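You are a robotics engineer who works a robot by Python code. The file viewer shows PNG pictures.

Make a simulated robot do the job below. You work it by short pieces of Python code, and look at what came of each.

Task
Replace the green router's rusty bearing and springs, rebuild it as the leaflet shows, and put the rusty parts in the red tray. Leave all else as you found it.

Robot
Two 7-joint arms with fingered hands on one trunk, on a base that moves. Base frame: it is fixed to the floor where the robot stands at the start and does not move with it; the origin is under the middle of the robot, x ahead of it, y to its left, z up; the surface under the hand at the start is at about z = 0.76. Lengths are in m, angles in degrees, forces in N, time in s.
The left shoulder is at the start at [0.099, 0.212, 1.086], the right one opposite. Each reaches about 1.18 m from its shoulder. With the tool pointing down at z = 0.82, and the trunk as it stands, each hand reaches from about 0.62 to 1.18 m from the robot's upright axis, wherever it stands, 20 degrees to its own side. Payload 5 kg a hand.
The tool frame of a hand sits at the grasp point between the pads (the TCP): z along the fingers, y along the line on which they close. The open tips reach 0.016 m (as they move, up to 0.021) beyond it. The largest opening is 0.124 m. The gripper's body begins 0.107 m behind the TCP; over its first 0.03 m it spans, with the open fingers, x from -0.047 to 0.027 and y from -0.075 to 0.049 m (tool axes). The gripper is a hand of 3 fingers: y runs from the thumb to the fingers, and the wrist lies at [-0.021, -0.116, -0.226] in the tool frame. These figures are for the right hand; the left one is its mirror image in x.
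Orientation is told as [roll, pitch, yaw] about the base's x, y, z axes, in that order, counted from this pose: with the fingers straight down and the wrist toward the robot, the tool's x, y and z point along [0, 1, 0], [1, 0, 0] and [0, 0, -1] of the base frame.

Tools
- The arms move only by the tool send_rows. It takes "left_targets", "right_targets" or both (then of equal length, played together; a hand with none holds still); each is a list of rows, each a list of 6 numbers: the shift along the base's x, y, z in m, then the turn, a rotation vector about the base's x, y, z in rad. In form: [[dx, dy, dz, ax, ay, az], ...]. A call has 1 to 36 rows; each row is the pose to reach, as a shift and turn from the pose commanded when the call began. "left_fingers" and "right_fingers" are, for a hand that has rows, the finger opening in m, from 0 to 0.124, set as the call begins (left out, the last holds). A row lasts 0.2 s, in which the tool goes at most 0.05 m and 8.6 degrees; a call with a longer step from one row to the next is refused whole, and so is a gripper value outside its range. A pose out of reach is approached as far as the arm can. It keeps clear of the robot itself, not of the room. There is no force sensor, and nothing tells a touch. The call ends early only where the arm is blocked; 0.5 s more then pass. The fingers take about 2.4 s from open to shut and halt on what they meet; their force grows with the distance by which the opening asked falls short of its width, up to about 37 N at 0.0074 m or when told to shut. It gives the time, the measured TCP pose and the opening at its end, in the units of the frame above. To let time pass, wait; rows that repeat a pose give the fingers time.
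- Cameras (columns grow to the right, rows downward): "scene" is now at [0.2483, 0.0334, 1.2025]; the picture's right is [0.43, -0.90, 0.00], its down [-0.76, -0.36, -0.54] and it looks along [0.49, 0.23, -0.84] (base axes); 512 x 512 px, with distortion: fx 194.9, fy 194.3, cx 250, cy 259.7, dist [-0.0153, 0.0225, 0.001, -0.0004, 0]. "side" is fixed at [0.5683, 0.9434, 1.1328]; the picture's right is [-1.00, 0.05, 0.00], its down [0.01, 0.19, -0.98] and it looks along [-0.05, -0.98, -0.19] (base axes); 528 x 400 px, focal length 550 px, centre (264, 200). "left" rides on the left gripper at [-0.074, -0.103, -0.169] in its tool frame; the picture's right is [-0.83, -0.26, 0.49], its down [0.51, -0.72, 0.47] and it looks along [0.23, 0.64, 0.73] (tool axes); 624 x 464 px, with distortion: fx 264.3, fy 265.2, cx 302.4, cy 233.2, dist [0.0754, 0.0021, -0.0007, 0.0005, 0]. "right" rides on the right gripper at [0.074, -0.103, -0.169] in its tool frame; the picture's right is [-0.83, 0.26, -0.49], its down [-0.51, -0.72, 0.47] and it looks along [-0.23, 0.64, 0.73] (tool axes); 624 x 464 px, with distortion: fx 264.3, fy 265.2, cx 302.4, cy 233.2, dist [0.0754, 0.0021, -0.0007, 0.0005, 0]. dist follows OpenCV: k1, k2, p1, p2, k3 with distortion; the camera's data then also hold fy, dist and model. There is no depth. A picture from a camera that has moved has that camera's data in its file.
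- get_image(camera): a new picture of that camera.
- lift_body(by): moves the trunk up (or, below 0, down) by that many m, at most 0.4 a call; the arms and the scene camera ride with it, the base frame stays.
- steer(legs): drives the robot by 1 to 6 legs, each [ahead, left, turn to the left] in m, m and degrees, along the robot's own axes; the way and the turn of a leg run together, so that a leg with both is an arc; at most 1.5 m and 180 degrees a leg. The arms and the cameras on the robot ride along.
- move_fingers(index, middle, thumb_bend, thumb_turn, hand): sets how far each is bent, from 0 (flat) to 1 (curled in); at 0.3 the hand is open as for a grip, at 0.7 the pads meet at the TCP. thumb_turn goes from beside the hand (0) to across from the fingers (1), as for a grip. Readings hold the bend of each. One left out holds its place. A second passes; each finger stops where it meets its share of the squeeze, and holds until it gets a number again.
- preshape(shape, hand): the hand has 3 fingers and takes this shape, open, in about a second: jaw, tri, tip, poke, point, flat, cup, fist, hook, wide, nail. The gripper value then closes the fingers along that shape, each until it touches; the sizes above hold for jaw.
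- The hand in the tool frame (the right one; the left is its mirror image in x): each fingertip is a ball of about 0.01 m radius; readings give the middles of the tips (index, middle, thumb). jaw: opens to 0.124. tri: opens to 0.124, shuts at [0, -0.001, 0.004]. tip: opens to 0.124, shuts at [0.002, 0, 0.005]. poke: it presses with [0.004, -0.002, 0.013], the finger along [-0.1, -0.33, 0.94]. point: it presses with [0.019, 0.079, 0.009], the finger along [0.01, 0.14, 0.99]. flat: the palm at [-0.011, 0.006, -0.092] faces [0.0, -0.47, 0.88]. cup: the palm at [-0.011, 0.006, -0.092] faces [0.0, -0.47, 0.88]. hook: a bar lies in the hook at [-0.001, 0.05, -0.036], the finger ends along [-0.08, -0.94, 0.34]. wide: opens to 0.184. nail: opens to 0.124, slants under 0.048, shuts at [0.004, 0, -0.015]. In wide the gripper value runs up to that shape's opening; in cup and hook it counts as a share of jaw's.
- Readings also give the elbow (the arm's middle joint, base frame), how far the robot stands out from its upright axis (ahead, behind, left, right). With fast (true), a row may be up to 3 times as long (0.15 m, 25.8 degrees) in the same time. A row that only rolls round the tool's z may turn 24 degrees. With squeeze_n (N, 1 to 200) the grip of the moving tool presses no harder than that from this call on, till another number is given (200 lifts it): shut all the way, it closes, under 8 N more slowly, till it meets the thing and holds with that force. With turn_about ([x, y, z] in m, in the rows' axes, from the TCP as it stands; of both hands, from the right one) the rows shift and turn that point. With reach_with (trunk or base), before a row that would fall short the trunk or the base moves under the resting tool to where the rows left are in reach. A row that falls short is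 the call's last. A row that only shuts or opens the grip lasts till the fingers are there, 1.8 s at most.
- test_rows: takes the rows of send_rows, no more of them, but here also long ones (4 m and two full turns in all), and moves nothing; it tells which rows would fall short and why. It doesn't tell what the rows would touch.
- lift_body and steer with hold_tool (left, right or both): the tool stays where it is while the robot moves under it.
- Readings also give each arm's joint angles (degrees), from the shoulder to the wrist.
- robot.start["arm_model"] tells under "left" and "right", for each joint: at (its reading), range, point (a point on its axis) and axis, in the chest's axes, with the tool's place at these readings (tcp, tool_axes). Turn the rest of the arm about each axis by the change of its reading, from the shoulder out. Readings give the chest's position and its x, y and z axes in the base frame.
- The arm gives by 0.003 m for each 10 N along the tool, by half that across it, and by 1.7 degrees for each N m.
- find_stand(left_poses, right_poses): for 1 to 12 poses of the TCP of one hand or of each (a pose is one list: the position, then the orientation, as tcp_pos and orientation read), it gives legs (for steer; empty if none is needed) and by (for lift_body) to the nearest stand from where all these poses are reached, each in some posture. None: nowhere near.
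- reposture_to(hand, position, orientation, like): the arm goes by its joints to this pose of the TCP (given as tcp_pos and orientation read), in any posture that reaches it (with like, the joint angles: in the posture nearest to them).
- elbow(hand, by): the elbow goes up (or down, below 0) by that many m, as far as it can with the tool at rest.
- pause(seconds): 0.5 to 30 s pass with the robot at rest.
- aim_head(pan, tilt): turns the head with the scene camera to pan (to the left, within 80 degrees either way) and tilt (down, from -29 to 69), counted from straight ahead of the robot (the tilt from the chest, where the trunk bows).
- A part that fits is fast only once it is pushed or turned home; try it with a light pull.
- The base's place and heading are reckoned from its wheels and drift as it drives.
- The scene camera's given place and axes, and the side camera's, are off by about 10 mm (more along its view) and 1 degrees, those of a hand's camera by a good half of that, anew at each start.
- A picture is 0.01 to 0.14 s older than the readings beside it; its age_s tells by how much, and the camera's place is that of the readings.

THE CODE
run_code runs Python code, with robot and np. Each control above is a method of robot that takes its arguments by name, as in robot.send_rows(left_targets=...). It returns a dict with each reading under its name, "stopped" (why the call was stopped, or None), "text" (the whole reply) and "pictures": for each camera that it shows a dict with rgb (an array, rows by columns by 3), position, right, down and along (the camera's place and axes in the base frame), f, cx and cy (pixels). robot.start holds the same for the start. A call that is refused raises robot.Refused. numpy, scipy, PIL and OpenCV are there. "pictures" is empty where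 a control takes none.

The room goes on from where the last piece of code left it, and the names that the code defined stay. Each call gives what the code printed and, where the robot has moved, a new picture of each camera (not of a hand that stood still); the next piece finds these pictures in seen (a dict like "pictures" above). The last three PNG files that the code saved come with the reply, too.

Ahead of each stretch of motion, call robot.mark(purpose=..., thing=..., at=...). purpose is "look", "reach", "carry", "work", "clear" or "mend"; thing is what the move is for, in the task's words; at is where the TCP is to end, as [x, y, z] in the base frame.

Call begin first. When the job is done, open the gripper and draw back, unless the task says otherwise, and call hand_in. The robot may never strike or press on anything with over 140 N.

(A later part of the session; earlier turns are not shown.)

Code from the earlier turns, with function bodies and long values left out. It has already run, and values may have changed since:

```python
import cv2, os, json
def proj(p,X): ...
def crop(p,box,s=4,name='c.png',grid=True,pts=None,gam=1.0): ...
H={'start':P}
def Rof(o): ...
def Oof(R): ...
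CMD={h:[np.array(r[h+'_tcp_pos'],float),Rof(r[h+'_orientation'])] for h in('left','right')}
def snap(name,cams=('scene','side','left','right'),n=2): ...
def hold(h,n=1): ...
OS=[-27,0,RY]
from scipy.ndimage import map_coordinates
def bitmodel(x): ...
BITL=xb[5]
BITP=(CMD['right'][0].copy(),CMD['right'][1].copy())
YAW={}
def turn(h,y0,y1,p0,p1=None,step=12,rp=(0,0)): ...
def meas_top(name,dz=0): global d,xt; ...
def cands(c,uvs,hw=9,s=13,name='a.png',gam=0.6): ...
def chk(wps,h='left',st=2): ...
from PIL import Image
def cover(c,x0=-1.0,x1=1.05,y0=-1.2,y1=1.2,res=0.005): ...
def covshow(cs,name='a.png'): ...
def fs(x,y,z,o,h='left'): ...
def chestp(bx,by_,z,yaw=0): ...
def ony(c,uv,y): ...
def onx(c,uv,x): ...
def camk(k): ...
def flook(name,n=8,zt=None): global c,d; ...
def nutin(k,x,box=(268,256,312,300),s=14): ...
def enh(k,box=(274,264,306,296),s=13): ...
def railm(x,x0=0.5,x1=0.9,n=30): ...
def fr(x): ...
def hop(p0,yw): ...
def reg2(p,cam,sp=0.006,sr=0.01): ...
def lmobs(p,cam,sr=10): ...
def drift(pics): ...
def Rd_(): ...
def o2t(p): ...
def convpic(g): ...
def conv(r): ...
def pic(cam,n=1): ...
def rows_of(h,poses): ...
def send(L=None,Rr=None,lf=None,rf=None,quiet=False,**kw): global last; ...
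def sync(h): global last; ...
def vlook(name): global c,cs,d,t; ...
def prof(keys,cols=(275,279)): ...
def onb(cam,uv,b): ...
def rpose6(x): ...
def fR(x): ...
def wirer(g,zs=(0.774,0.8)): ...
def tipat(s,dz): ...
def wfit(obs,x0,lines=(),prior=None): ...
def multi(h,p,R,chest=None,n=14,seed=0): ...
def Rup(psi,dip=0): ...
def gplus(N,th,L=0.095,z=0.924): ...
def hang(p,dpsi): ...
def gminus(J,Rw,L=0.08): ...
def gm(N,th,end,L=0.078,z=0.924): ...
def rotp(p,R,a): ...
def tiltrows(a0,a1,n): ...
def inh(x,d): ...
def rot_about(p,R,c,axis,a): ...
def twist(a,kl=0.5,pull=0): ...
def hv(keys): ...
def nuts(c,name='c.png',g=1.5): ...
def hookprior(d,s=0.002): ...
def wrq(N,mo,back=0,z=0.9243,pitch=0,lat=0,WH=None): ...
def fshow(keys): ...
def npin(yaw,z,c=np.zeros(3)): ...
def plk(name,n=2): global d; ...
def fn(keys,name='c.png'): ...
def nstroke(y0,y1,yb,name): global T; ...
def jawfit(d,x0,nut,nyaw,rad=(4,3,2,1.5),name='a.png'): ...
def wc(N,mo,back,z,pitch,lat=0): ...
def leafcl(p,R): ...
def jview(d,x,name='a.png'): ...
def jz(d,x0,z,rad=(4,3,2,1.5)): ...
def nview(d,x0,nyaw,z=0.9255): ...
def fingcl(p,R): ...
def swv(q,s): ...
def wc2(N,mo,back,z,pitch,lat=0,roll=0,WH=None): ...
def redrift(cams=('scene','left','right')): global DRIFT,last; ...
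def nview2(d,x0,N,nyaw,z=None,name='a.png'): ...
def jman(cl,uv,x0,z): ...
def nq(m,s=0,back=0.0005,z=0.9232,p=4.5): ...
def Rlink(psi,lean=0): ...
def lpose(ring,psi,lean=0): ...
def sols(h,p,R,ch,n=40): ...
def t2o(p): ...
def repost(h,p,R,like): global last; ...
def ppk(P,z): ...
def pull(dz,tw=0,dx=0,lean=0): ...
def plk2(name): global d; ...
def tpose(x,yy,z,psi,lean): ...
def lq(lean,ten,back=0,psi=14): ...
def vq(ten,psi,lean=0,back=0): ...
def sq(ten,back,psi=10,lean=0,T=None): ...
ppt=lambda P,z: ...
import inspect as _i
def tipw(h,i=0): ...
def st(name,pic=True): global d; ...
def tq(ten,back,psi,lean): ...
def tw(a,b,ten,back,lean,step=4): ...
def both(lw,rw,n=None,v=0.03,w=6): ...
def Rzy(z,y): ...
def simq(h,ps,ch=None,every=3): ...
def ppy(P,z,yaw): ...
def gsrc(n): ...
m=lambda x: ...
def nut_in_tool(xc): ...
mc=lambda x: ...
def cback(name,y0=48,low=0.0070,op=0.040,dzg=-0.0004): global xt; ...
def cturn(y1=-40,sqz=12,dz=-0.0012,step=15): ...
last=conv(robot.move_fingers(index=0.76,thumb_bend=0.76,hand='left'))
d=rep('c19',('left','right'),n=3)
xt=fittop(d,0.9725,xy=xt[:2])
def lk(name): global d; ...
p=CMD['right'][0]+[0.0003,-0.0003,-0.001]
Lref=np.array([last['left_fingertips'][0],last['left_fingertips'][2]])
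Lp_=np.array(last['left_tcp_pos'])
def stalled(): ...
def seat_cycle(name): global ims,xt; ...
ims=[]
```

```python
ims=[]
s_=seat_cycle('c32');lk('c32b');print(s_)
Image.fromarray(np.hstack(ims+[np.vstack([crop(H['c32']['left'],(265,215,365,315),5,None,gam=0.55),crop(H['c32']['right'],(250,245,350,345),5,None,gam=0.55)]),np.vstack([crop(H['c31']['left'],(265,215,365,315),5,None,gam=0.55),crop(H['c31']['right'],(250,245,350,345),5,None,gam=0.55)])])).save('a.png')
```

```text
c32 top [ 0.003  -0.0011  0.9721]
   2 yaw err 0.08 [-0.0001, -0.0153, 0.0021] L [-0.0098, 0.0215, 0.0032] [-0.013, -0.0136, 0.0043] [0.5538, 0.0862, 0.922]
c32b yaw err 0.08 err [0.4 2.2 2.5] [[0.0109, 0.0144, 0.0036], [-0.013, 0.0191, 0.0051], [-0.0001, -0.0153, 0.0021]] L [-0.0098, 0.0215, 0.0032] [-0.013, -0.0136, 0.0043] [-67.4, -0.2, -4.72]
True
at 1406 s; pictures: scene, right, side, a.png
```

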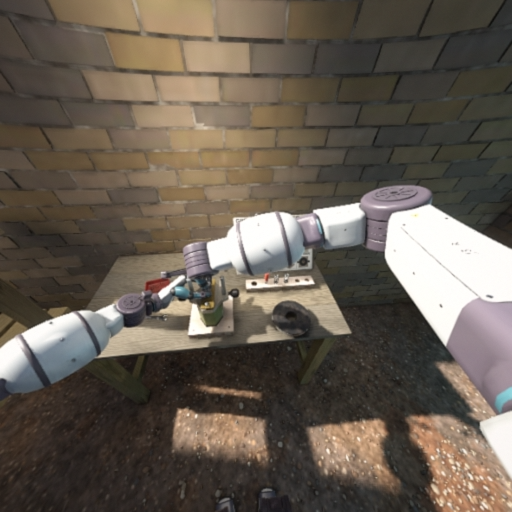

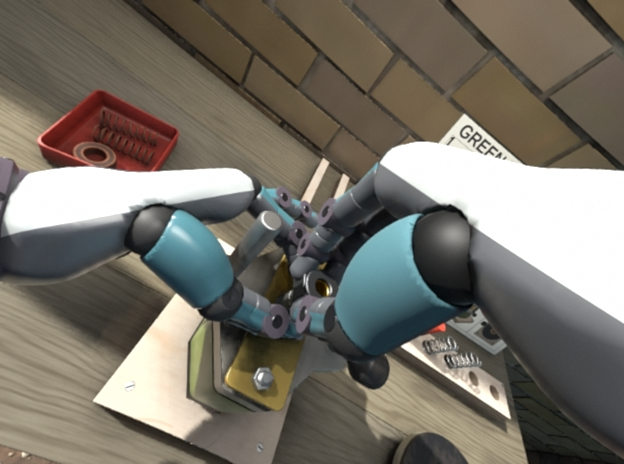

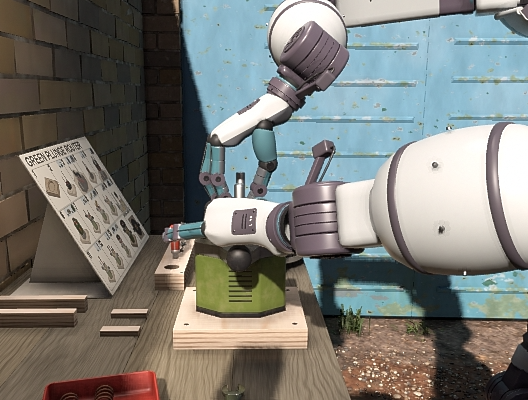

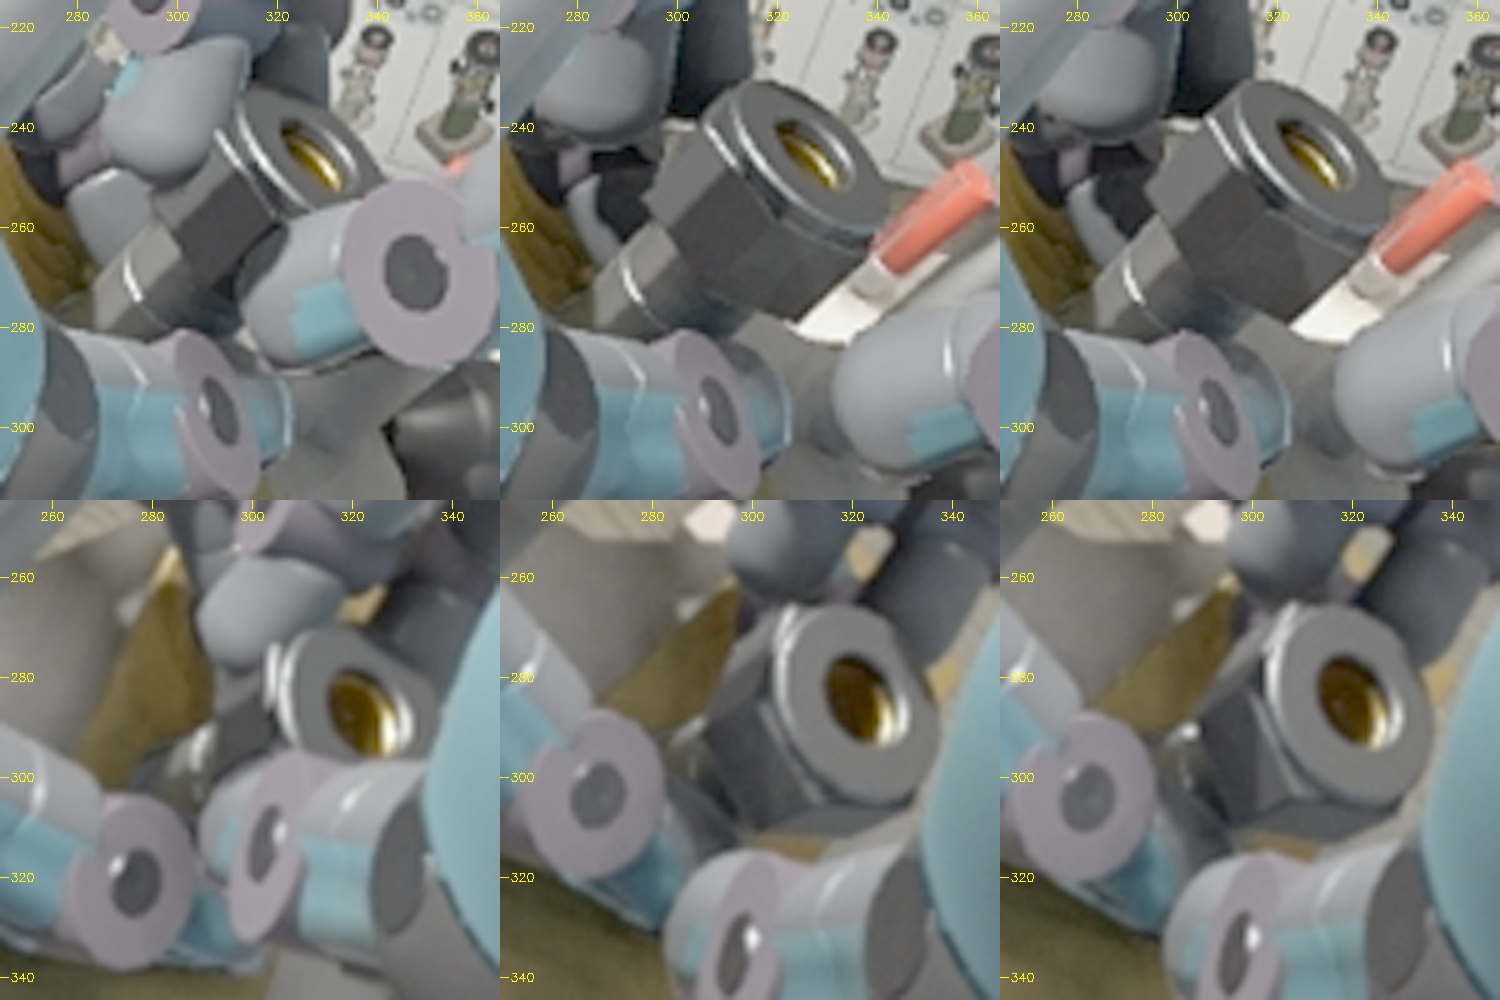

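```python
from scipy.optimize import minimize
def reg2(a,b,box,x0=(0,0)):
    A=cv2.GaussianBlur(a.astype(np.float32).mean(2),(0,0),0.6);B=cv2.GaussianBlur(b.astype(np.float32).mean(2),(0,0),0.6)
    u,v=np.meshgrid(np.arange(box[0],box[2],0.5),np.arange(box[1],box[3],0.5))
    pa=map_coordinates(A,[v,u],order=3);pa=(pa-pa.mean())/pa.std()
    def f(s):
        pb=map_coordinates(B,[v+s[1],u+s[0]],order=3);return -np.mean(pa*(pb-pb.mean())/pb.std())
    best=min([(f((i,j)),(i,j)) for i in np.arange(-4,4.1,1) for j in np.arange(-4,4.1,1)])
    s=minimize(f,best[1],method='Nelder-Mead',options=dict(xatol=0.01,initial_simplex=np.array(best[1])+np.array([[0,0],[.5,0],[0,.5]])));return s.x,-s.fun
ref=H['c19']['left']['rgb']
for k in('c30','c31','c32'):
    im=H[k]['left']['rgb']
    t,q1=reg2(ref,im,(312,231,340,244));s,q2=reg2(ref,im,(286,264,295,278));g,q3=reg2(ref,im,(323,242,332,253))
    print(k,'nut top',t.round(2),round(q1,2),'step',s.round(2),round(q2,2),'gold',g.round(2),round(q3,2),'rel',(t-s).round(2))
c=H['c19']['leftc'];print('px per mm',proj(c,xt-[0,0,0.001])-proj(c,xt))
Image.fromarray(np.hstack([crop(H[k]['left'],(280,222,346,288),6,None,gam=0.55) for k in('c19','c30','c31','c32')])).save('a.png')
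for k in('h3','h4','h5','h6','h7','k3','k4','k5','k6','k7'):
    r_=H[k]['r'];print(k,r_['right_orientation'],Oof(H[k]['cmd']['right'][1]).round(1),r_['right_fingertips'][2],r_['left_fingertips'][0],r_['left_fingertips'][2])
```

```text
c30 nut top [0.11 0.02] 0.99 step [0.24 0.21] 0.98 gold [-0.   -0.37] 0.99 rel [-0.13 -0.19]
c31 nut top [0.04 0.2 ] 0.99 step [0.29 0.18] 0.98 gold [-0.14 -0.67] 0.98 rel [-0.25  0.02]
c32 nut top [-0.35  0.22] 0.97 step [0.15 0.28] 0.97 gold [-0.41 -0.93] 0.95 rel [-0.5  -0.06]
px per mm [[-0.8479  0.8521]]
h3 [-0.2, -0.1, -41.5] [  0.    0.  -41.6] [-0.0002, -0.0306, 0.0031] [-0.0094, 0.034, 0.0043] [-0.0104, -0.0347, 0.0036]
h4 [-0.3, -0.1, -41.4] [  0.    0.  -41.6] [0.0013, -0.0211, 0.0028] [-0.0086, 0.0213, 0.0031] [-0.0107, -0.0151, 0.0053]
h5 [-0.2, -0.2, 48.4] [ 0.   0.  48.4] [-0.0012, -0.02, 0.003] [-0.0086, 0.0189, 0.0018] [-0.0121, -0.0169, 0.0052]
h6 [-0.3, -0.1, 48.6] [ 0.   0.  48.4] [-0.0018, -0.0188, 0.0031] [-0.0086, 0.0184, 0.0017] [-0.0123, -0.0151, 0.0052]
h7 [-0.3, 0.0, 48.0] [ 0.   0.  48.4] [0.0003, -0.0194, 0.0028] [-0.0088, 0.02, 0.0015] [-0.0123, -0.0151, 0.0052]
k3 [-0.2, -0.2, 48.8] [ 0.   0.  48.4] [-0.002, -0.0192, 0.0017] [-0.0088, 0.02, 0.0015] [-0.0117, -0.0136, 0.0056]
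k4 [-0.4, 0.3, 48.6] [ 0.   0.  48.4] [0.0021, -0.0162, 0.0027] [-0.0093, 0.0211, 0.0017] [-0.0117, -0.0136, 0.0056]
k5 [-0.1, 0.4, 48.3] [ 0.   0.  48.4] [-0.0002, -0.0197, 0.0033] [-0.0093, 0.0211, 0.0017] [-0.0117, -0.0136, 0.0056]
k6 [-0.3, 0.2, 48.4] [ 0.   0.  48.4] [0.0013, -0.0172, 0.0032] [-0.0093, 0.0211, 0.0017] [-0.0117, -0.0136, 0.0056]
k7 [0.0, -0.1, 8.3] [0.  0.  8.5] [0.0005, -0.032, 0.0035] [-0.0093, 0.0211, 0.0017] [-0.0128, -0.0142, 0.0058]
at 1406 s; pictures: a.png
```

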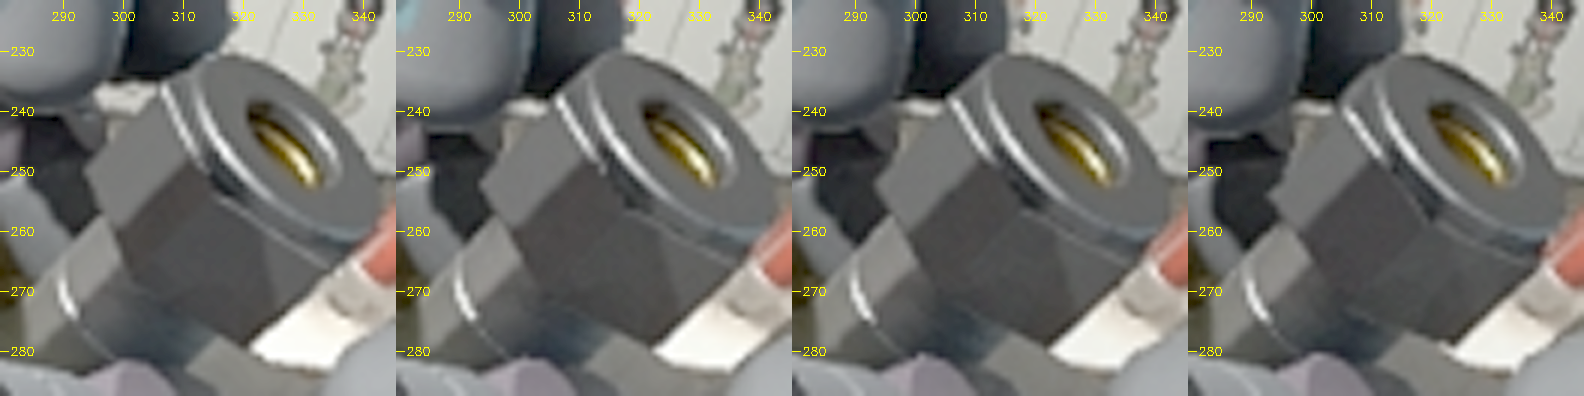

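```python
Lref=np.array([last['left_fingertips'][0],last['left_fingertips'][2]])
def stalled():
    dl=np.abs(np.array([last['left_fingertips'][0],last['left_fingertips'][2]])-Lref).max()
    ye=last['right_orientation'][2]-YAW['right']
    return dl>0.002 or ye>0.7
def relm(k):
    im=H[k]['left']['rgb']
    t,q1=reg2(ref,im,(312,231,340,244));s,q2=reg2(ref,im,(286,264,295,278));g,q3=reg2(ref,im,(323,242,332,253));u=np.array([-1,1])/1.7
    print(k,'down vs step %.2f vs gold %.2f mm'%((t-s)@u,(t-g)@u),np.round([q1,q2,q3],2))
p=CMD['right'][0].copy();ims=[]
send(Rr=turn('right',2,-28,p,p,step=7),quiet=True,squeeze_n=20);YAW['right']=-28
print(round(last['right_orientation'][2]+28,2),last['right_fingertips'],last['left_fingertips'],stalled())
if not stalled():
    p0=p;R0_=CMD['right'][1]
    send(Rr=[(p0+[0,0,1e-4],R0_),(p0,R0_)]+turn('right',-28,22,p0,p0,step=20),rf=0.040,quiet=True);YAW['right']=22
    meas_top('c33',-0.0002);relm('c33')
    Image.fromarray(np.hstack([crop(H[k]['left'],(280,222,346,288),7,None,gam=0.55) for k in('c32','c33')]+[crop(H['c33']['right'],(280,252,346,318),7,None,gam=0.55)])).save('a.png')
```

```text
0.58 [[0.0129, 0.0119, 0.0042], [-0.0113, 0.021, 0.0053], [-0.0017, -0.0166, 0.0029]] [[-0.0098, 0.0215, 0.0032], [0.0145, 0.1125, -0.0086], [-0.0116, -0.0139, 0.0035]] False
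c33 top [0.0012 0.0007 0.9733]
c33 down vs step 0.35 vs gold 0.62 mm [0.98 0.98 0.95]
at 1411 s; pictures: scene, right, side, a.png
```

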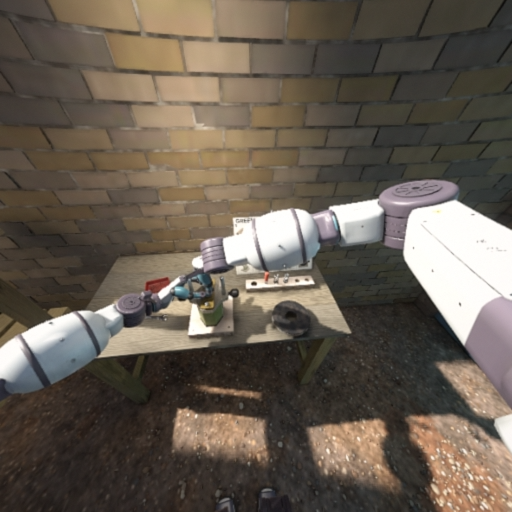

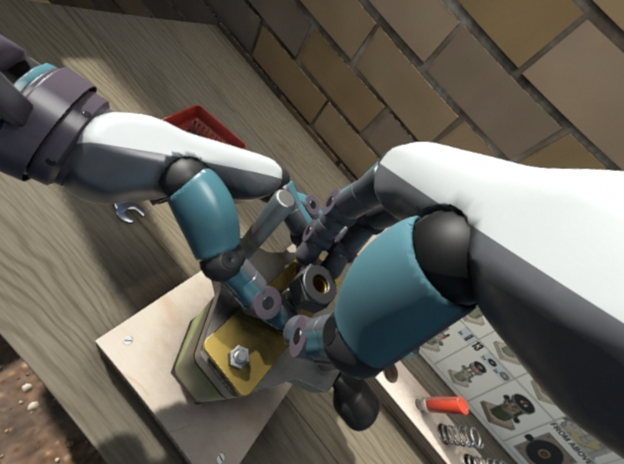

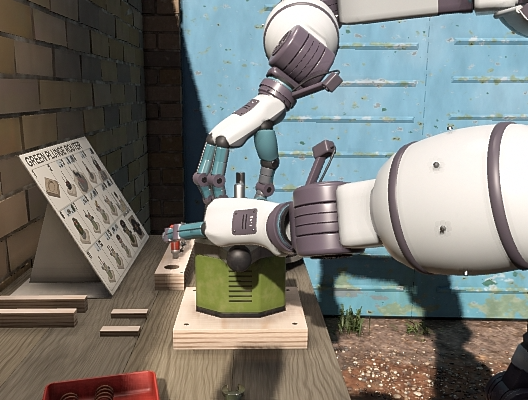

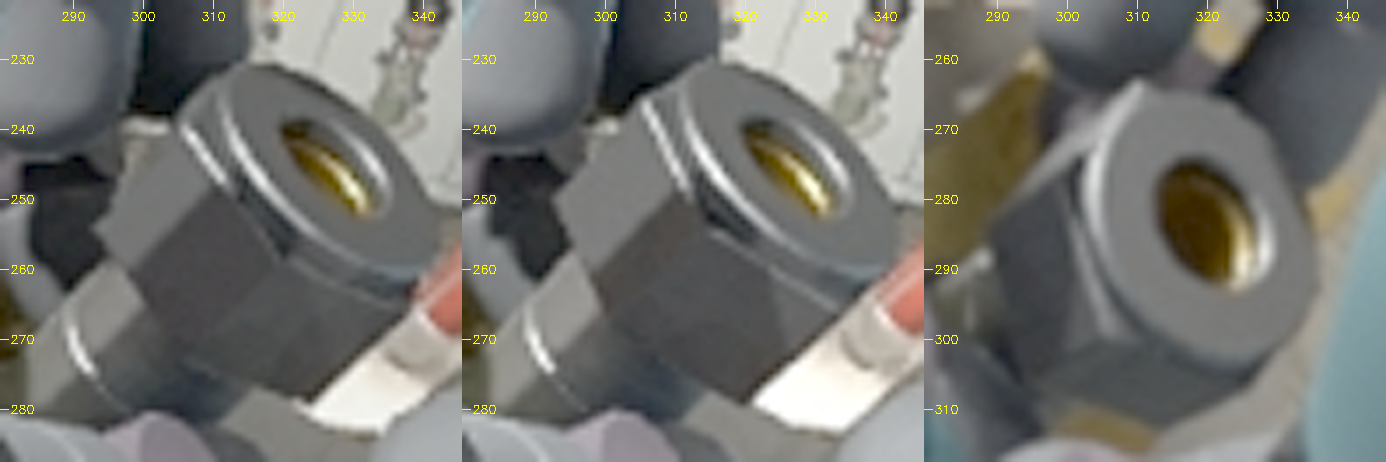

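```python
ims=[]
p=CMD['right'][0]+[-0.0005,0.001,-0.0005]
send(Rr=[(p,CMD['right'][1])],rf=0.0,squeeze_n=30,quiet=True);lk('c34')
for y1 in(10,-2):
    send(Rr=turn('right',YAW['right'],y1,p,p,step=6),quiet=True);YAW['right']=y1;lk('c34_%d'%abs(y1))
    if stalled(): print('stall');break
Image.fromarray(np.hstack(ims)).save('a.png')
```

```text
c34 yaw err -0.12 err [2.6 0.  1.2] [[0.0126, 0.0228, 0.0052], [-0.0131, 0.0264, 0.0054], [0.0002, -0.024, 0.0037]] L [-0.0098, 0.0215, 0.0032] [-0.0135, -0.0146, 0.0032] [-67.5, -0.1, -4.52]
c34_10 yaw err 0.18 err [ 0.2 -1.8 -0.3] [[0.0136, 0.0215, 0.0051], [-0.0135, 0.0234, 0.0035], [-0.0023, -0.0201, 0.0024]] L [-0.0098, 0.0215, 0.0032] [-0.0132, -0.0127, 0.0033] [-67.5, -0.1, -4.62]
c34_2 yaw err 0.68 err [ 0.   0.3 -0.2] [[0.0136, 0.0213, 0.0057], [-0.0117, 0.0233, 0.0039], [-0.0039, -0.0187, 0.0031]] L [-0.0098, 0.0215, 0.0032] [-0.0132, -0.0127, 0.0033] [-67.5, -0.3, -4.92]
at 1413 s; pictures: scene, right, side, a.png
```

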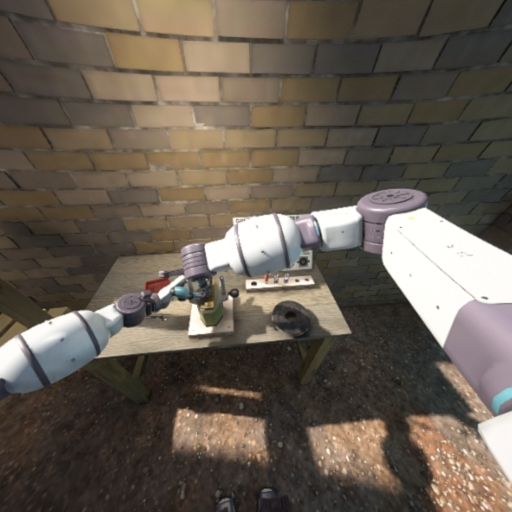

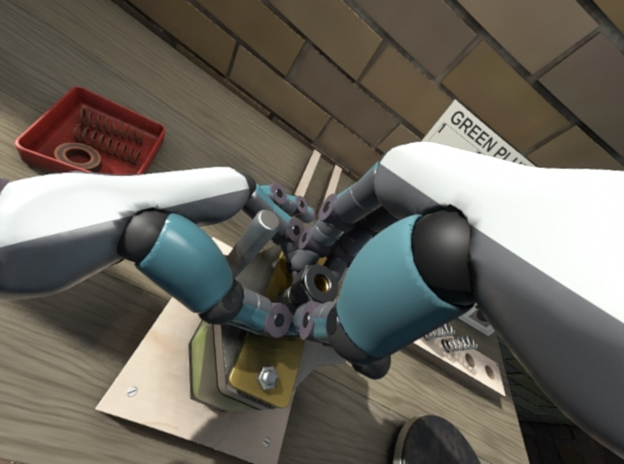

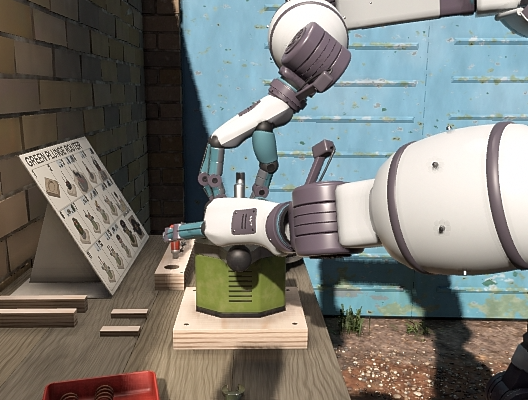

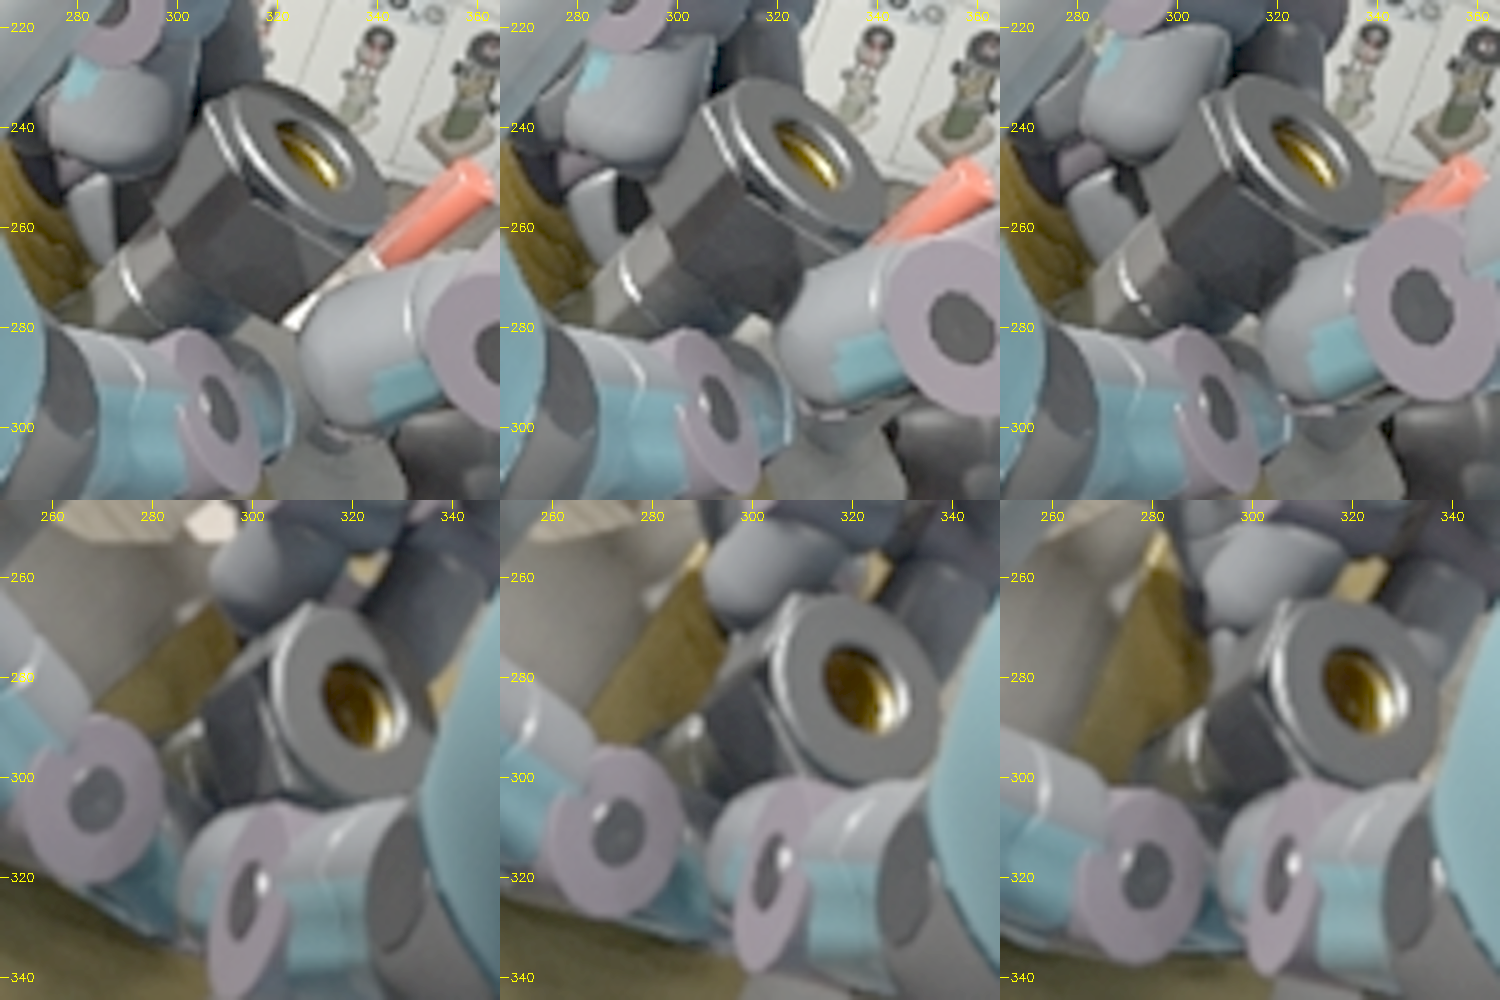

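```python
robot.mark(purpose='clear',thing='collet nut',at=[0.556,0.085,1.0])
p0,R0_=CMD['right'][0].copy(),CMD['right'][1].copy()
send(Rr=[(p0+[0,0,1e-4],Rof([0,0,2])),(p0,Rof([0,0,4])),(p0,Rof([0,0,4]))],rf=0.042,quiet=True,squeeze_n=37);YAW['right']=4
last=conv(robot.move_fingers(index=0.54,thumb_bend=0.55,hand='left'));print(last['left_bend'],last['left_fingertips'],last['right_gripper_width'])
hits=[n for n in range(1,100) if 'bit' in gsrc(n)];print(hits)
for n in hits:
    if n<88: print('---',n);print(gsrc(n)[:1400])
```

```text
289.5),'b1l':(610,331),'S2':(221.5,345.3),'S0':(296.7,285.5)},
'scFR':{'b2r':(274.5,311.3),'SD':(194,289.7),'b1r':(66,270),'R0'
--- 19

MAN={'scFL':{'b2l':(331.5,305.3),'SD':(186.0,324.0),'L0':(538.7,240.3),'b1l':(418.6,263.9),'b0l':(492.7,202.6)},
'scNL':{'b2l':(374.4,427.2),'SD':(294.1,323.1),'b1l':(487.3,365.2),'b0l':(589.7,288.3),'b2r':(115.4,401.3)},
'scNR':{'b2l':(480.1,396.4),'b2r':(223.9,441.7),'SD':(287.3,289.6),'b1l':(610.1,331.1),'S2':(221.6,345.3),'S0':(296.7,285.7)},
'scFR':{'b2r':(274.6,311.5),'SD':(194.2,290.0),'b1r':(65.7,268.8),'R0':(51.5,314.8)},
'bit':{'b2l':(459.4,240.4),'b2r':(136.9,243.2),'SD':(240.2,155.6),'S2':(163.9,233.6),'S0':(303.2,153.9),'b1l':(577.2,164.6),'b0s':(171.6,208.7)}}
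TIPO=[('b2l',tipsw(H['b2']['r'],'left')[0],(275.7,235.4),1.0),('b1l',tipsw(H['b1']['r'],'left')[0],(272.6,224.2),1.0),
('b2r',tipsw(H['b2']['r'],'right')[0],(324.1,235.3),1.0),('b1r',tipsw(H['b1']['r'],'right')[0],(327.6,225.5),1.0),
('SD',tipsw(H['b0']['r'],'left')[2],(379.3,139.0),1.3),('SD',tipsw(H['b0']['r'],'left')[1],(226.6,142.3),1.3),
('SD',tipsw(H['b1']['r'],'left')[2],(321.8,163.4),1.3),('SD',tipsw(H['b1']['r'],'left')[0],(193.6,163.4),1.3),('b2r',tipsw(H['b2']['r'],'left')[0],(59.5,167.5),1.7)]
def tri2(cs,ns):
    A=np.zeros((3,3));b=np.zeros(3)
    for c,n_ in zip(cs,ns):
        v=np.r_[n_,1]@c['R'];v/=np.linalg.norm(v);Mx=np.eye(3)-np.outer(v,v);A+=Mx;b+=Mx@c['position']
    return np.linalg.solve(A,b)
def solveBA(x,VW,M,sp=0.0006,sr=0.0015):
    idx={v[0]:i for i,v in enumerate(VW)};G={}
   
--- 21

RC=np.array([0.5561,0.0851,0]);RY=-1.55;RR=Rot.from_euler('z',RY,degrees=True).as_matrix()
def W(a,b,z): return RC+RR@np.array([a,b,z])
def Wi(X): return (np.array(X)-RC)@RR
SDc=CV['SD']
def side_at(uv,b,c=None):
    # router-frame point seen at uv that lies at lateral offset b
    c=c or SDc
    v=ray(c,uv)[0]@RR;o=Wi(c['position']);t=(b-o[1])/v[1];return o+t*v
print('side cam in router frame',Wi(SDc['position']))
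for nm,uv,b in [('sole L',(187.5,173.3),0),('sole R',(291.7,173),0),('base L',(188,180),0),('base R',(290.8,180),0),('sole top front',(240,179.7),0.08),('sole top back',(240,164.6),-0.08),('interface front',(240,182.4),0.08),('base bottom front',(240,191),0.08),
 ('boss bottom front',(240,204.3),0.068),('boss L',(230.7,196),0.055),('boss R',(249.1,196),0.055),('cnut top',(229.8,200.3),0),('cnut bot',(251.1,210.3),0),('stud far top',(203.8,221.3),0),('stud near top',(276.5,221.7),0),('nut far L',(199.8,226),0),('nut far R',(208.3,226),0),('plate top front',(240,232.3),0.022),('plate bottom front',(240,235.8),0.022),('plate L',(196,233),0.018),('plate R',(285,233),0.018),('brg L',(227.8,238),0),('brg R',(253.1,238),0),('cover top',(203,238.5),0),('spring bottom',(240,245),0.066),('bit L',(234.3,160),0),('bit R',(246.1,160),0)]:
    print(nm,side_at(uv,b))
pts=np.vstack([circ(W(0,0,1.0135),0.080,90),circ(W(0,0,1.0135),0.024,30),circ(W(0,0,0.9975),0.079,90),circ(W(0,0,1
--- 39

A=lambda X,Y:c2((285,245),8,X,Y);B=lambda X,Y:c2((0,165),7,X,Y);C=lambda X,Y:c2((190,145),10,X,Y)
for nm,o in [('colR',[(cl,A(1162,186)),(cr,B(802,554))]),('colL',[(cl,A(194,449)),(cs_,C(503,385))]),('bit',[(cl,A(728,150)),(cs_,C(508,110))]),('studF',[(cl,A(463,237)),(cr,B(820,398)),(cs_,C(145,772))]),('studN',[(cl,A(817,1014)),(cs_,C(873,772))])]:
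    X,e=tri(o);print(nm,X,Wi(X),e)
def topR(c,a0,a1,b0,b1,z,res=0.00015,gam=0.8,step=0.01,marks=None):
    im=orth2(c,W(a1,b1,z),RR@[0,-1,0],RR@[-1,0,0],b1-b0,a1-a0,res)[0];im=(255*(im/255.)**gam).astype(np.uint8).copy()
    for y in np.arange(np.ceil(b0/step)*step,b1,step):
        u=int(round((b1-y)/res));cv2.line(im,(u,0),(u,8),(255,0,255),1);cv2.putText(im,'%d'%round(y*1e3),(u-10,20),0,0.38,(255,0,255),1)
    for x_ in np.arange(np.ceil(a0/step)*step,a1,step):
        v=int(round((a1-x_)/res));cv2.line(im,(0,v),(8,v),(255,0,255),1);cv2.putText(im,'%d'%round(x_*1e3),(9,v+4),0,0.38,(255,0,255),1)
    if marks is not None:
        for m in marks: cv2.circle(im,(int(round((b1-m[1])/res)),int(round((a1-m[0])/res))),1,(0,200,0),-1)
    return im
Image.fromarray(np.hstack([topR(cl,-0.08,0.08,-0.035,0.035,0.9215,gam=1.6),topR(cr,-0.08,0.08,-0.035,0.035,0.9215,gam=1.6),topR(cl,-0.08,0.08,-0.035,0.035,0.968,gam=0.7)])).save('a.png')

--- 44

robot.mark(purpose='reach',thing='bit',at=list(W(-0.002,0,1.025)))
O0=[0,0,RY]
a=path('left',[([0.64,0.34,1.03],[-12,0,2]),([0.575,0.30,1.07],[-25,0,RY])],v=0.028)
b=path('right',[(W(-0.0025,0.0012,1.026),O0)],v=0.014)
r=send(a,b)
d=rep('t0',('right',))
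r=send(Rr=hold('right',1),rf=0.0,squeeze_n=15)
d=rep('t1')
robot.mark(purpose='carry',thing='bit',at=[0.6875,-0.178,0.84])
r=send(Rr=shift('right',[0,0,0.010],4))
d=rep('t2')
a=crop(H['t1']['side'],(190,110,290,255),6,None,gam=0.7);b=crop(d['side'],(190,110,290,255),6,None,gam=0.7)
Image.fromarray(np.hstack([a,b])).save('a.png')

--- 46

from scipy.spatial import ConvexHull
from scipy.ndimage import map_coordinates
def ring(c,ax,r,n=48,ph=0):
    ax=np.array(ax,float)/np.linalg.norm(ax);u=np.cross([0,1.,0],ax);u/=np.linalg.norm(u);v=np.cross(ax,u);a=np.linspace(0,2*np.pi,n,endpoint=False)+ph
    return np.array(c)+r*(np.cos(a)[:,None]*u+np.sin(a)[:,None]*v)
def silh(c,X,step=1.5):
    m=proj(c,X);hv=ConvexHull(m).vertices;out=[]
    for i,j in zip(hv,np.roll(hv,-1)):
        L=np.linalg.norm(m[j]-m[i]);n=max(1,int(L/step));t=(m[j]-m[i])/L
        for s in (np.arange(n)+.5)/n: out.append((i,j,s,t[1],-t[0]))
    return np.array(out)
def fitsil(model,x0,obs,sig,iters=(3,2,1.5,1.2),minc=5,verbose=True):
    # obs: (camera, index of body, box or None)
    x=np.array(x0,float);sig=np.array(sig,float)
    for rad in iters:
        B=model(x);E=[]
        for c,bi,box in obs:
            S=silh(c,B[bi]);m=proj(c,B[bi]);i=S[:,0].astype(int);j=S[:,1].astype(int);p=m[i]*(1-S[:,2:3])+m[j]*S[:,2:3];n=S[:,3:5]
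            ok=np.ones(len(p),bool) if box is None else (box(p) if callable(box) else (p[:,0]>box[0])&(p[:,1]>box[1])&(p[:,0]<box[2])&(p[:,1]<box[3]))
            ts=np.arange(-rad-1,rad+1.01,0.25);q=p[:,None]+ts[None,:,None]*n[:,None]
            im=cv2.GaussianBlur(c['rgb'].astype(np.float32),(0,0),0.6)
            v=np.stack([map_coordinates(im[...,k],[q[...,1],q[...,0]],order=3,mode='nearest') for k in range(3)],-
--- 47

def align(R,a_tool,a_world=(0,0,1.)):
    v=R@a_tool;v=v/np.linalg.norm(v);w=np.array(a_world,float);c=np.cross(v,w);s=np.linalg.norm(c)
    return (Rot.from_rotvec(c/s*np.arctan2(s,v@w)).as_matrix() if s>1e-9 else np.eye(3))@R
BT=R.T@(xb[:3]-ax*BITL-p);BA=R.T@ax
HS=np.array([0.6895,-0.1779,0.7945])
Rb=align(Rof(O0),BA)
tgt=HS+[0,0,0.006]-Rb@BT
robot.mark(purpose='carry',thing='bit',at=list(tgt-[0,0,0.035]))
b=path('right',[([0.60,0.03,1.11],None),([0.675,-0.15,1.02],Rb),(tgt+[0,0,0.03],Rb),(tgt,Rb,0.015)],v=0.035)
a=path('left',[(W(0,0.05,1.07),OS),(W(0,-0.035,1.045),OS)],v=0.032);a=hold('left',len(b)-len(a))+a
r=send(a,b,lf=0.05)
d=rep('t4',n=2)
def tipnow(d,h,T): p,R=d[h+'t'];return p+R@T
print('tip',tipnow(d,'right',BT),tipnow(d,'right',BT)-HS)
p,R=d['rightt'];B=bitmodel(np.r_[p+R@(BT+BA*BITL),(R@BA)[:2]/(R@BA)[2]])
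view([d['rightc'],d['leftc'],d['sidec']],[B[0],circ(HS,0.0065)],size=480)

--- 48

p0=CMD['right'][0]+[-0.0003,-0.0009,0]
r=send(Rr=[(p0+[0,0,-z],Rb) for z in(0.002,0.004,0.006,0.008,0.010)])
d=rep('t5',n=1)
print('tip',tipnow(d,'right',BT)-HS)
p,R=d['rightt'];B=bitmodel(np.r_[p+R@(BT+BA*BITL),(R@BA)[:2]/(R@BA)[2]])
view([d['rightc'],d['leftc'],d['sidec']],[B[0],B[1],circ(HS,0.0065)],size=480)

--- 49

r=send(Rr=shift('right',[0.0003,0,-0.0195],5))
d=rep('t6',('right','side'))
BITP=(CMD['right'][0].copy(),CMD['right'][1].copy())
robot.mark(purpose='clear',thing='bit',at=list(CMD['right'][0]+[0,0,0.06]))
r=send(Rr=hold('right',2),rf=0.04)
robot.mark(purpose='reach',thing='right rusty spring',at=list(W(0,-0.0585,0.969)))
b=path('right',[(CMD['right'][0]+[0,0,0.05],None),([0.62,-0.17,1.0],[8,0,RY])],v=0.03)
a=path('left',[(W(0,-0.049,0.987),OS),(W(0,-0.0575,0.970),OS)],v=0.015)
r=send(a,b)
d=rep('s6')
at 1416 s; pictures: scene, right, left, side
```

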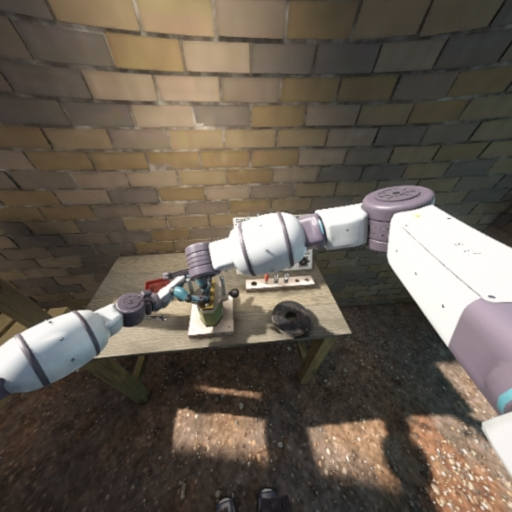

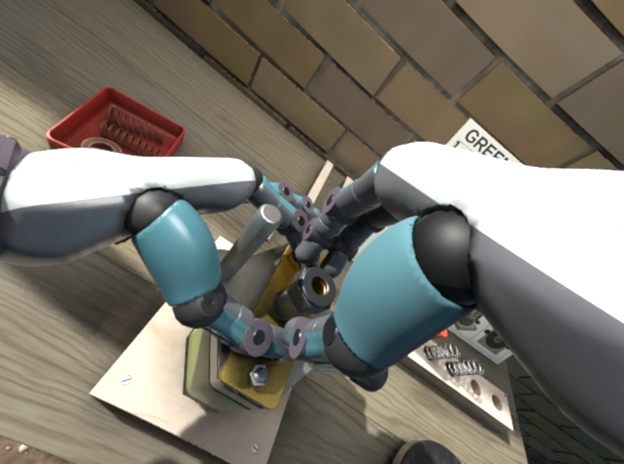

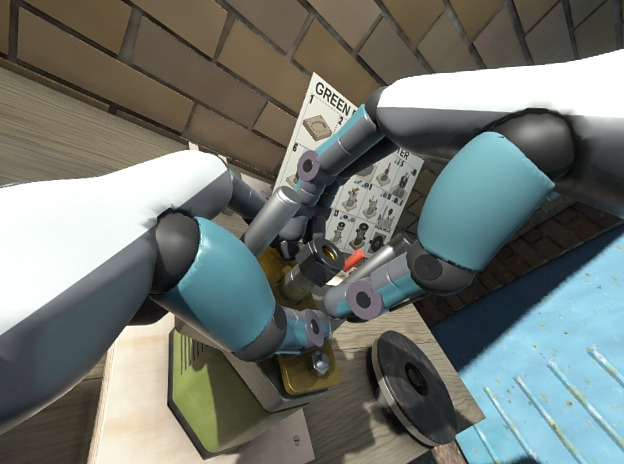

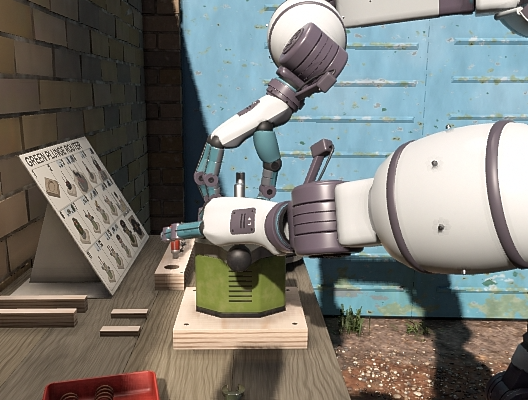

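```python
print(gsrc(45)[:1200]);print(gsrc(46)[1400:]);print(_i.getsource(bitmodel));print(BITP,BITL,OS)
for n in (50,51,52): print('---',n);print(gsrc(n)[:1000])
print(last['left_fingertips'],last['right_fingertips'])
crop(H['c17']['right'],(250,15,450,215),6,'a.png',gam=1.0,grid=False);
```

```text
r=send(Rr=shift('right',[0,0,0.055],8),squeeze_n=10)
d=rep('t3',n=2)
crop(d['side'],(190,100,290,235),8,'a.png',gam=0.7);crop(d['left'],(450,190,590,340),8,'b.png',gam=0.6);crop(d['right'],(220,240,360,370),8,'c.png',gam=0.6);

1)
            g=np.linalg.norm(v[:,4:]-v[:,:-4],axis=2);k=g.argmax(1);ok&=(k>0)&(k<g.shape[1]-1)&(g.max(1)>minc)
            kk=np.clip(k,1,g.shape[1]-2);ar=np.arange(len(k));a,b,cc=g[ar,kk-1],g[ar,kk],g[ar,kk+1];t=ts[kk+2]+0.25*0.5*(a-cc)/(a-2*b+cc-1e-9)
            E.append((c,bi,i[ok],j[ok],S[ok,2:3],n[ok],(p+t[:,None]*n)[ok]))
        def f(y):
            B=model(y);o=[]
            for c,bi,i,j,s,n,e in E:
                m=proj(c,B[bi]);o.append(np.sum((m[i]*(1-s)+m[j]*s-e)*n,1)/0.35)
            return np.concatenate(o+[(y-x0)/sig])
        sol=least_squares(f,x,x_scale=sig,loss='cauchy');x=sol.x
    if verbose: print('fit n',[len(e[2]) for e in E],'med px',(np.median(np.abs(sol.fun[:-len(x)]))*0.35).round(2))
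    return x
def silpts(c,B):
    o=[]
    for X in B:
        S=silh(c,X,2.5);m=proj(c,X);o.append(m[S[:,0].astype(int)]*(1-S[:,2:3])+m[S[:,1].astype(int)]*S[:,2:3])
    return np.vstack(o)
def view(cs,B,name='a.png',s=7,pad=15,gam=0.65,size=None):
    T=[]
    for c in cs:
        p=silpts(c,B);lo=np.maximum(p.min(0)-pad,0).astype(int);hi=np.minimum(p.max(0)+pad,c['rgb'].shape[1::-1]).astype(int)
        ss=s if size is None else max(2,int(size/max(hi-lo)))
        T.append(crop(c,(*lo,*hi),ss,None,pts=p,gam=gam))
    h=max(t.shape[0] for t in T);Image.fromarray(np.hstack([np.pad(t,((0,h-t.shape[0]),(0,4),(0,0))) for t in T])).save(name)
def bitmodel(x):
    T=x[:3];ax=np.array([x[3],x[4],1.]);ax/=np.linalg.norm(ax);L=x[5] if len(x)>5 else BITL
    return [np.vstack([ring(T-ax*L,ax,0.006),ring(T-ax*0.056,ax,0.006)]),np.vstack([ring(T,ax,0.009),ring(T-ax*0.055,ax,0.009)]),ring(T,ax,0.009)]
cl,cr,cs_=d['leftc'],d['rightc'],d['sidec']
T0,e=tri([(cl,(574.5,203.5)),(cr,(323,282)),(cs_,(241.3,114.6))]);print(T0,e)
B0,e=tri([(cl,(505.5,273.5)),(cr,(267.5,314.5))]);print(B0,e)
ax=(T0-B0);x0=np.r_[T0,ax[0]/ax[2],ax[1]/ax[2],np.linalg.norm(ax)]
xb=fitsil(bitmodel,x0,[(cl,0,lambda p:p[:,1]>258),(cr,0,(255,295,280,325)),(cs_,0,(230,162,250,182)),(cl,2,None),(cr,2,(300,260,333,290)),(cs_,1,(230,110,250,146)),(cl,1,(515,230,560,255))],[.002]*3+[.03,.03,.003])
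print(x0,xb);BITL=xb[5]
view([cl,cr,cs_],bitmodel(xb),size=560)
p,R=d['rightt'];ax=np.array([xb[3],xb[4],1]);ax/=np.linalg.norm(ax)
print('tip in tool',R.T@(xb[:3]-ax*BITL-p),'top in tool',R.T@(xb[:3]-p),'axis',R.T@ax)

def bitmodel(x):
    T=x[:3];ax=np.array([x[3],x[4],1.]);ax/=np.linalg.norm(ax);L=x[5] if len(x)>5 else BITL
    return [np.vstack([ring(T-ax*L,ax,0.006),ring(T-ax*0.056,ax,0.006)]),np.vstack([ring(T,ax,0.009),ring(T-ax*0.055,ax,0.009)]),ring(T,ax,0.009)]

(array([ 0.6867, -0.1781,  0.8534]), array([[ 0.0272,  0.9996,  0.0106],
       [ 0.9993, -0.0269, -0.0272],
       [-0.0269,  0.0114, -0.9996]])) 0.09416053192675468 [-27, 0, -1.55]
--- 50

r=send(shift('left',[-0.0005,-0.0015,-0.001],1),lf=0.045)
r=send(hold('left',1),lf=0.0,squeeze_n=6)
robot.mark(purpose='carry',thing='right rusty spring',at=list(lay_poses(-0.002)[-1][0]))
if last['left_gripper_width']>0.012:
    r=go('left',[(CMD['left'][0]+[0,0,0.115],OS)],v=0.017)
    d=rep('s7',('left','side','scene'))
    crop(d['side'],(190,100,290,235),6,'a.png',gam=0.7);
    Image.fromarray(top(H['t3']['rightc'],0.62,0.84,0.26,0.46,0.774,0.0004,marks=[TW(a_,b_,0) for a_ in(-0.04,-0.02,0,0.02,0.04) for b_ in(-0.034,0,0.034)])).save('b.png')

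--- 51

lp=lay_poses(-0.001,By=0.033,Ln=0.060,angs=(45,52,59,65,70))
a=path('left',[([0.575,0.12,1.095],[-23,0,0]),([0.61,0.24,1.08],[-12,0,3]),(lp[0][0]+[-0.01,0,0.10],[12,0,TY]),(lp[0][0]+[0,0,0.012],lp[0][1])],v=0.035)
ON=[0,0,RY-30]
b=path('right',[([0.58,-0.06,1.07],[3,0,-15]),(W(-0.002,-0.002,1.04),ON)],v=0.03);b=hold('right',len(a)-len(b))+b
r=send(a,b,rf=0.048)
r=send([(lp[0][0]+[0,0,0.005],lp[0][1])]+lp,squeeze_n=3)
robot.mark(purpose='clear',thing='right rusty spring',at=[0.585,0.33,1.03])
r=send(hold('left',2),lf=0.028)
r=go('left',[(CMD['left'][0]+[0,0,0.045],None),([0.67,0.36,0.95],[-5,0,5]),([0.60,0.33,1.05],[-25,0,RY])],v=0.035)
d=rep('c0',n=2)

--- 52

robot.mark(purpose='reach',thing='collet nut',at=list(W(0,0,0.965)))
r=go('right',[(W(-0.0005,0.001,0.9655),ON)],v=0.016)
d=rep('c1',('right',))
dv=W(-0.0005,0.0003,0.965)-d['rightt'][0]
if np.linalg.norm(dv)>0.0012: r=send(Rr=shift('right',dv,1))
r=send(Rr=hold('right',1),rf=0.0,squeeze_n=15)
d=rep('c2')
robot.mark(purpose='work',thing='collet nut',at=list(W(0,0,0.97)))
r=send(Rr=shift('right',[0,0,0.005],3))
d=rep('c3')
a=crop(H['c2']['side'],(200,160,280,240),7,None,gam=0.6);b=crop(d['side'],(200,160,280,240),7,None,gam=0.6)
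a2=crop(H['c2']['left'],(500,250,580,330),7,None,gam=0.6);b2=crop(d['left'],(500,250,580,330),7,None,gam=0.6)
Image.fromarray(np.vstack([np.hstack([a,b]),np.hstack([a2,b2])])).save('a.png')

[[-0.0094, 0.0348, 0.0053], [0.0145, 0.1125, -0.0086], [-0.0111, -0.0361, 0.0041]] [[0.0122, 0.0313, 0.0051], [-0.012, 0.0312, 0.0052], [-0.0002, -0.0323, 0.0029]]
at 1416 s; pictures: a.png
```

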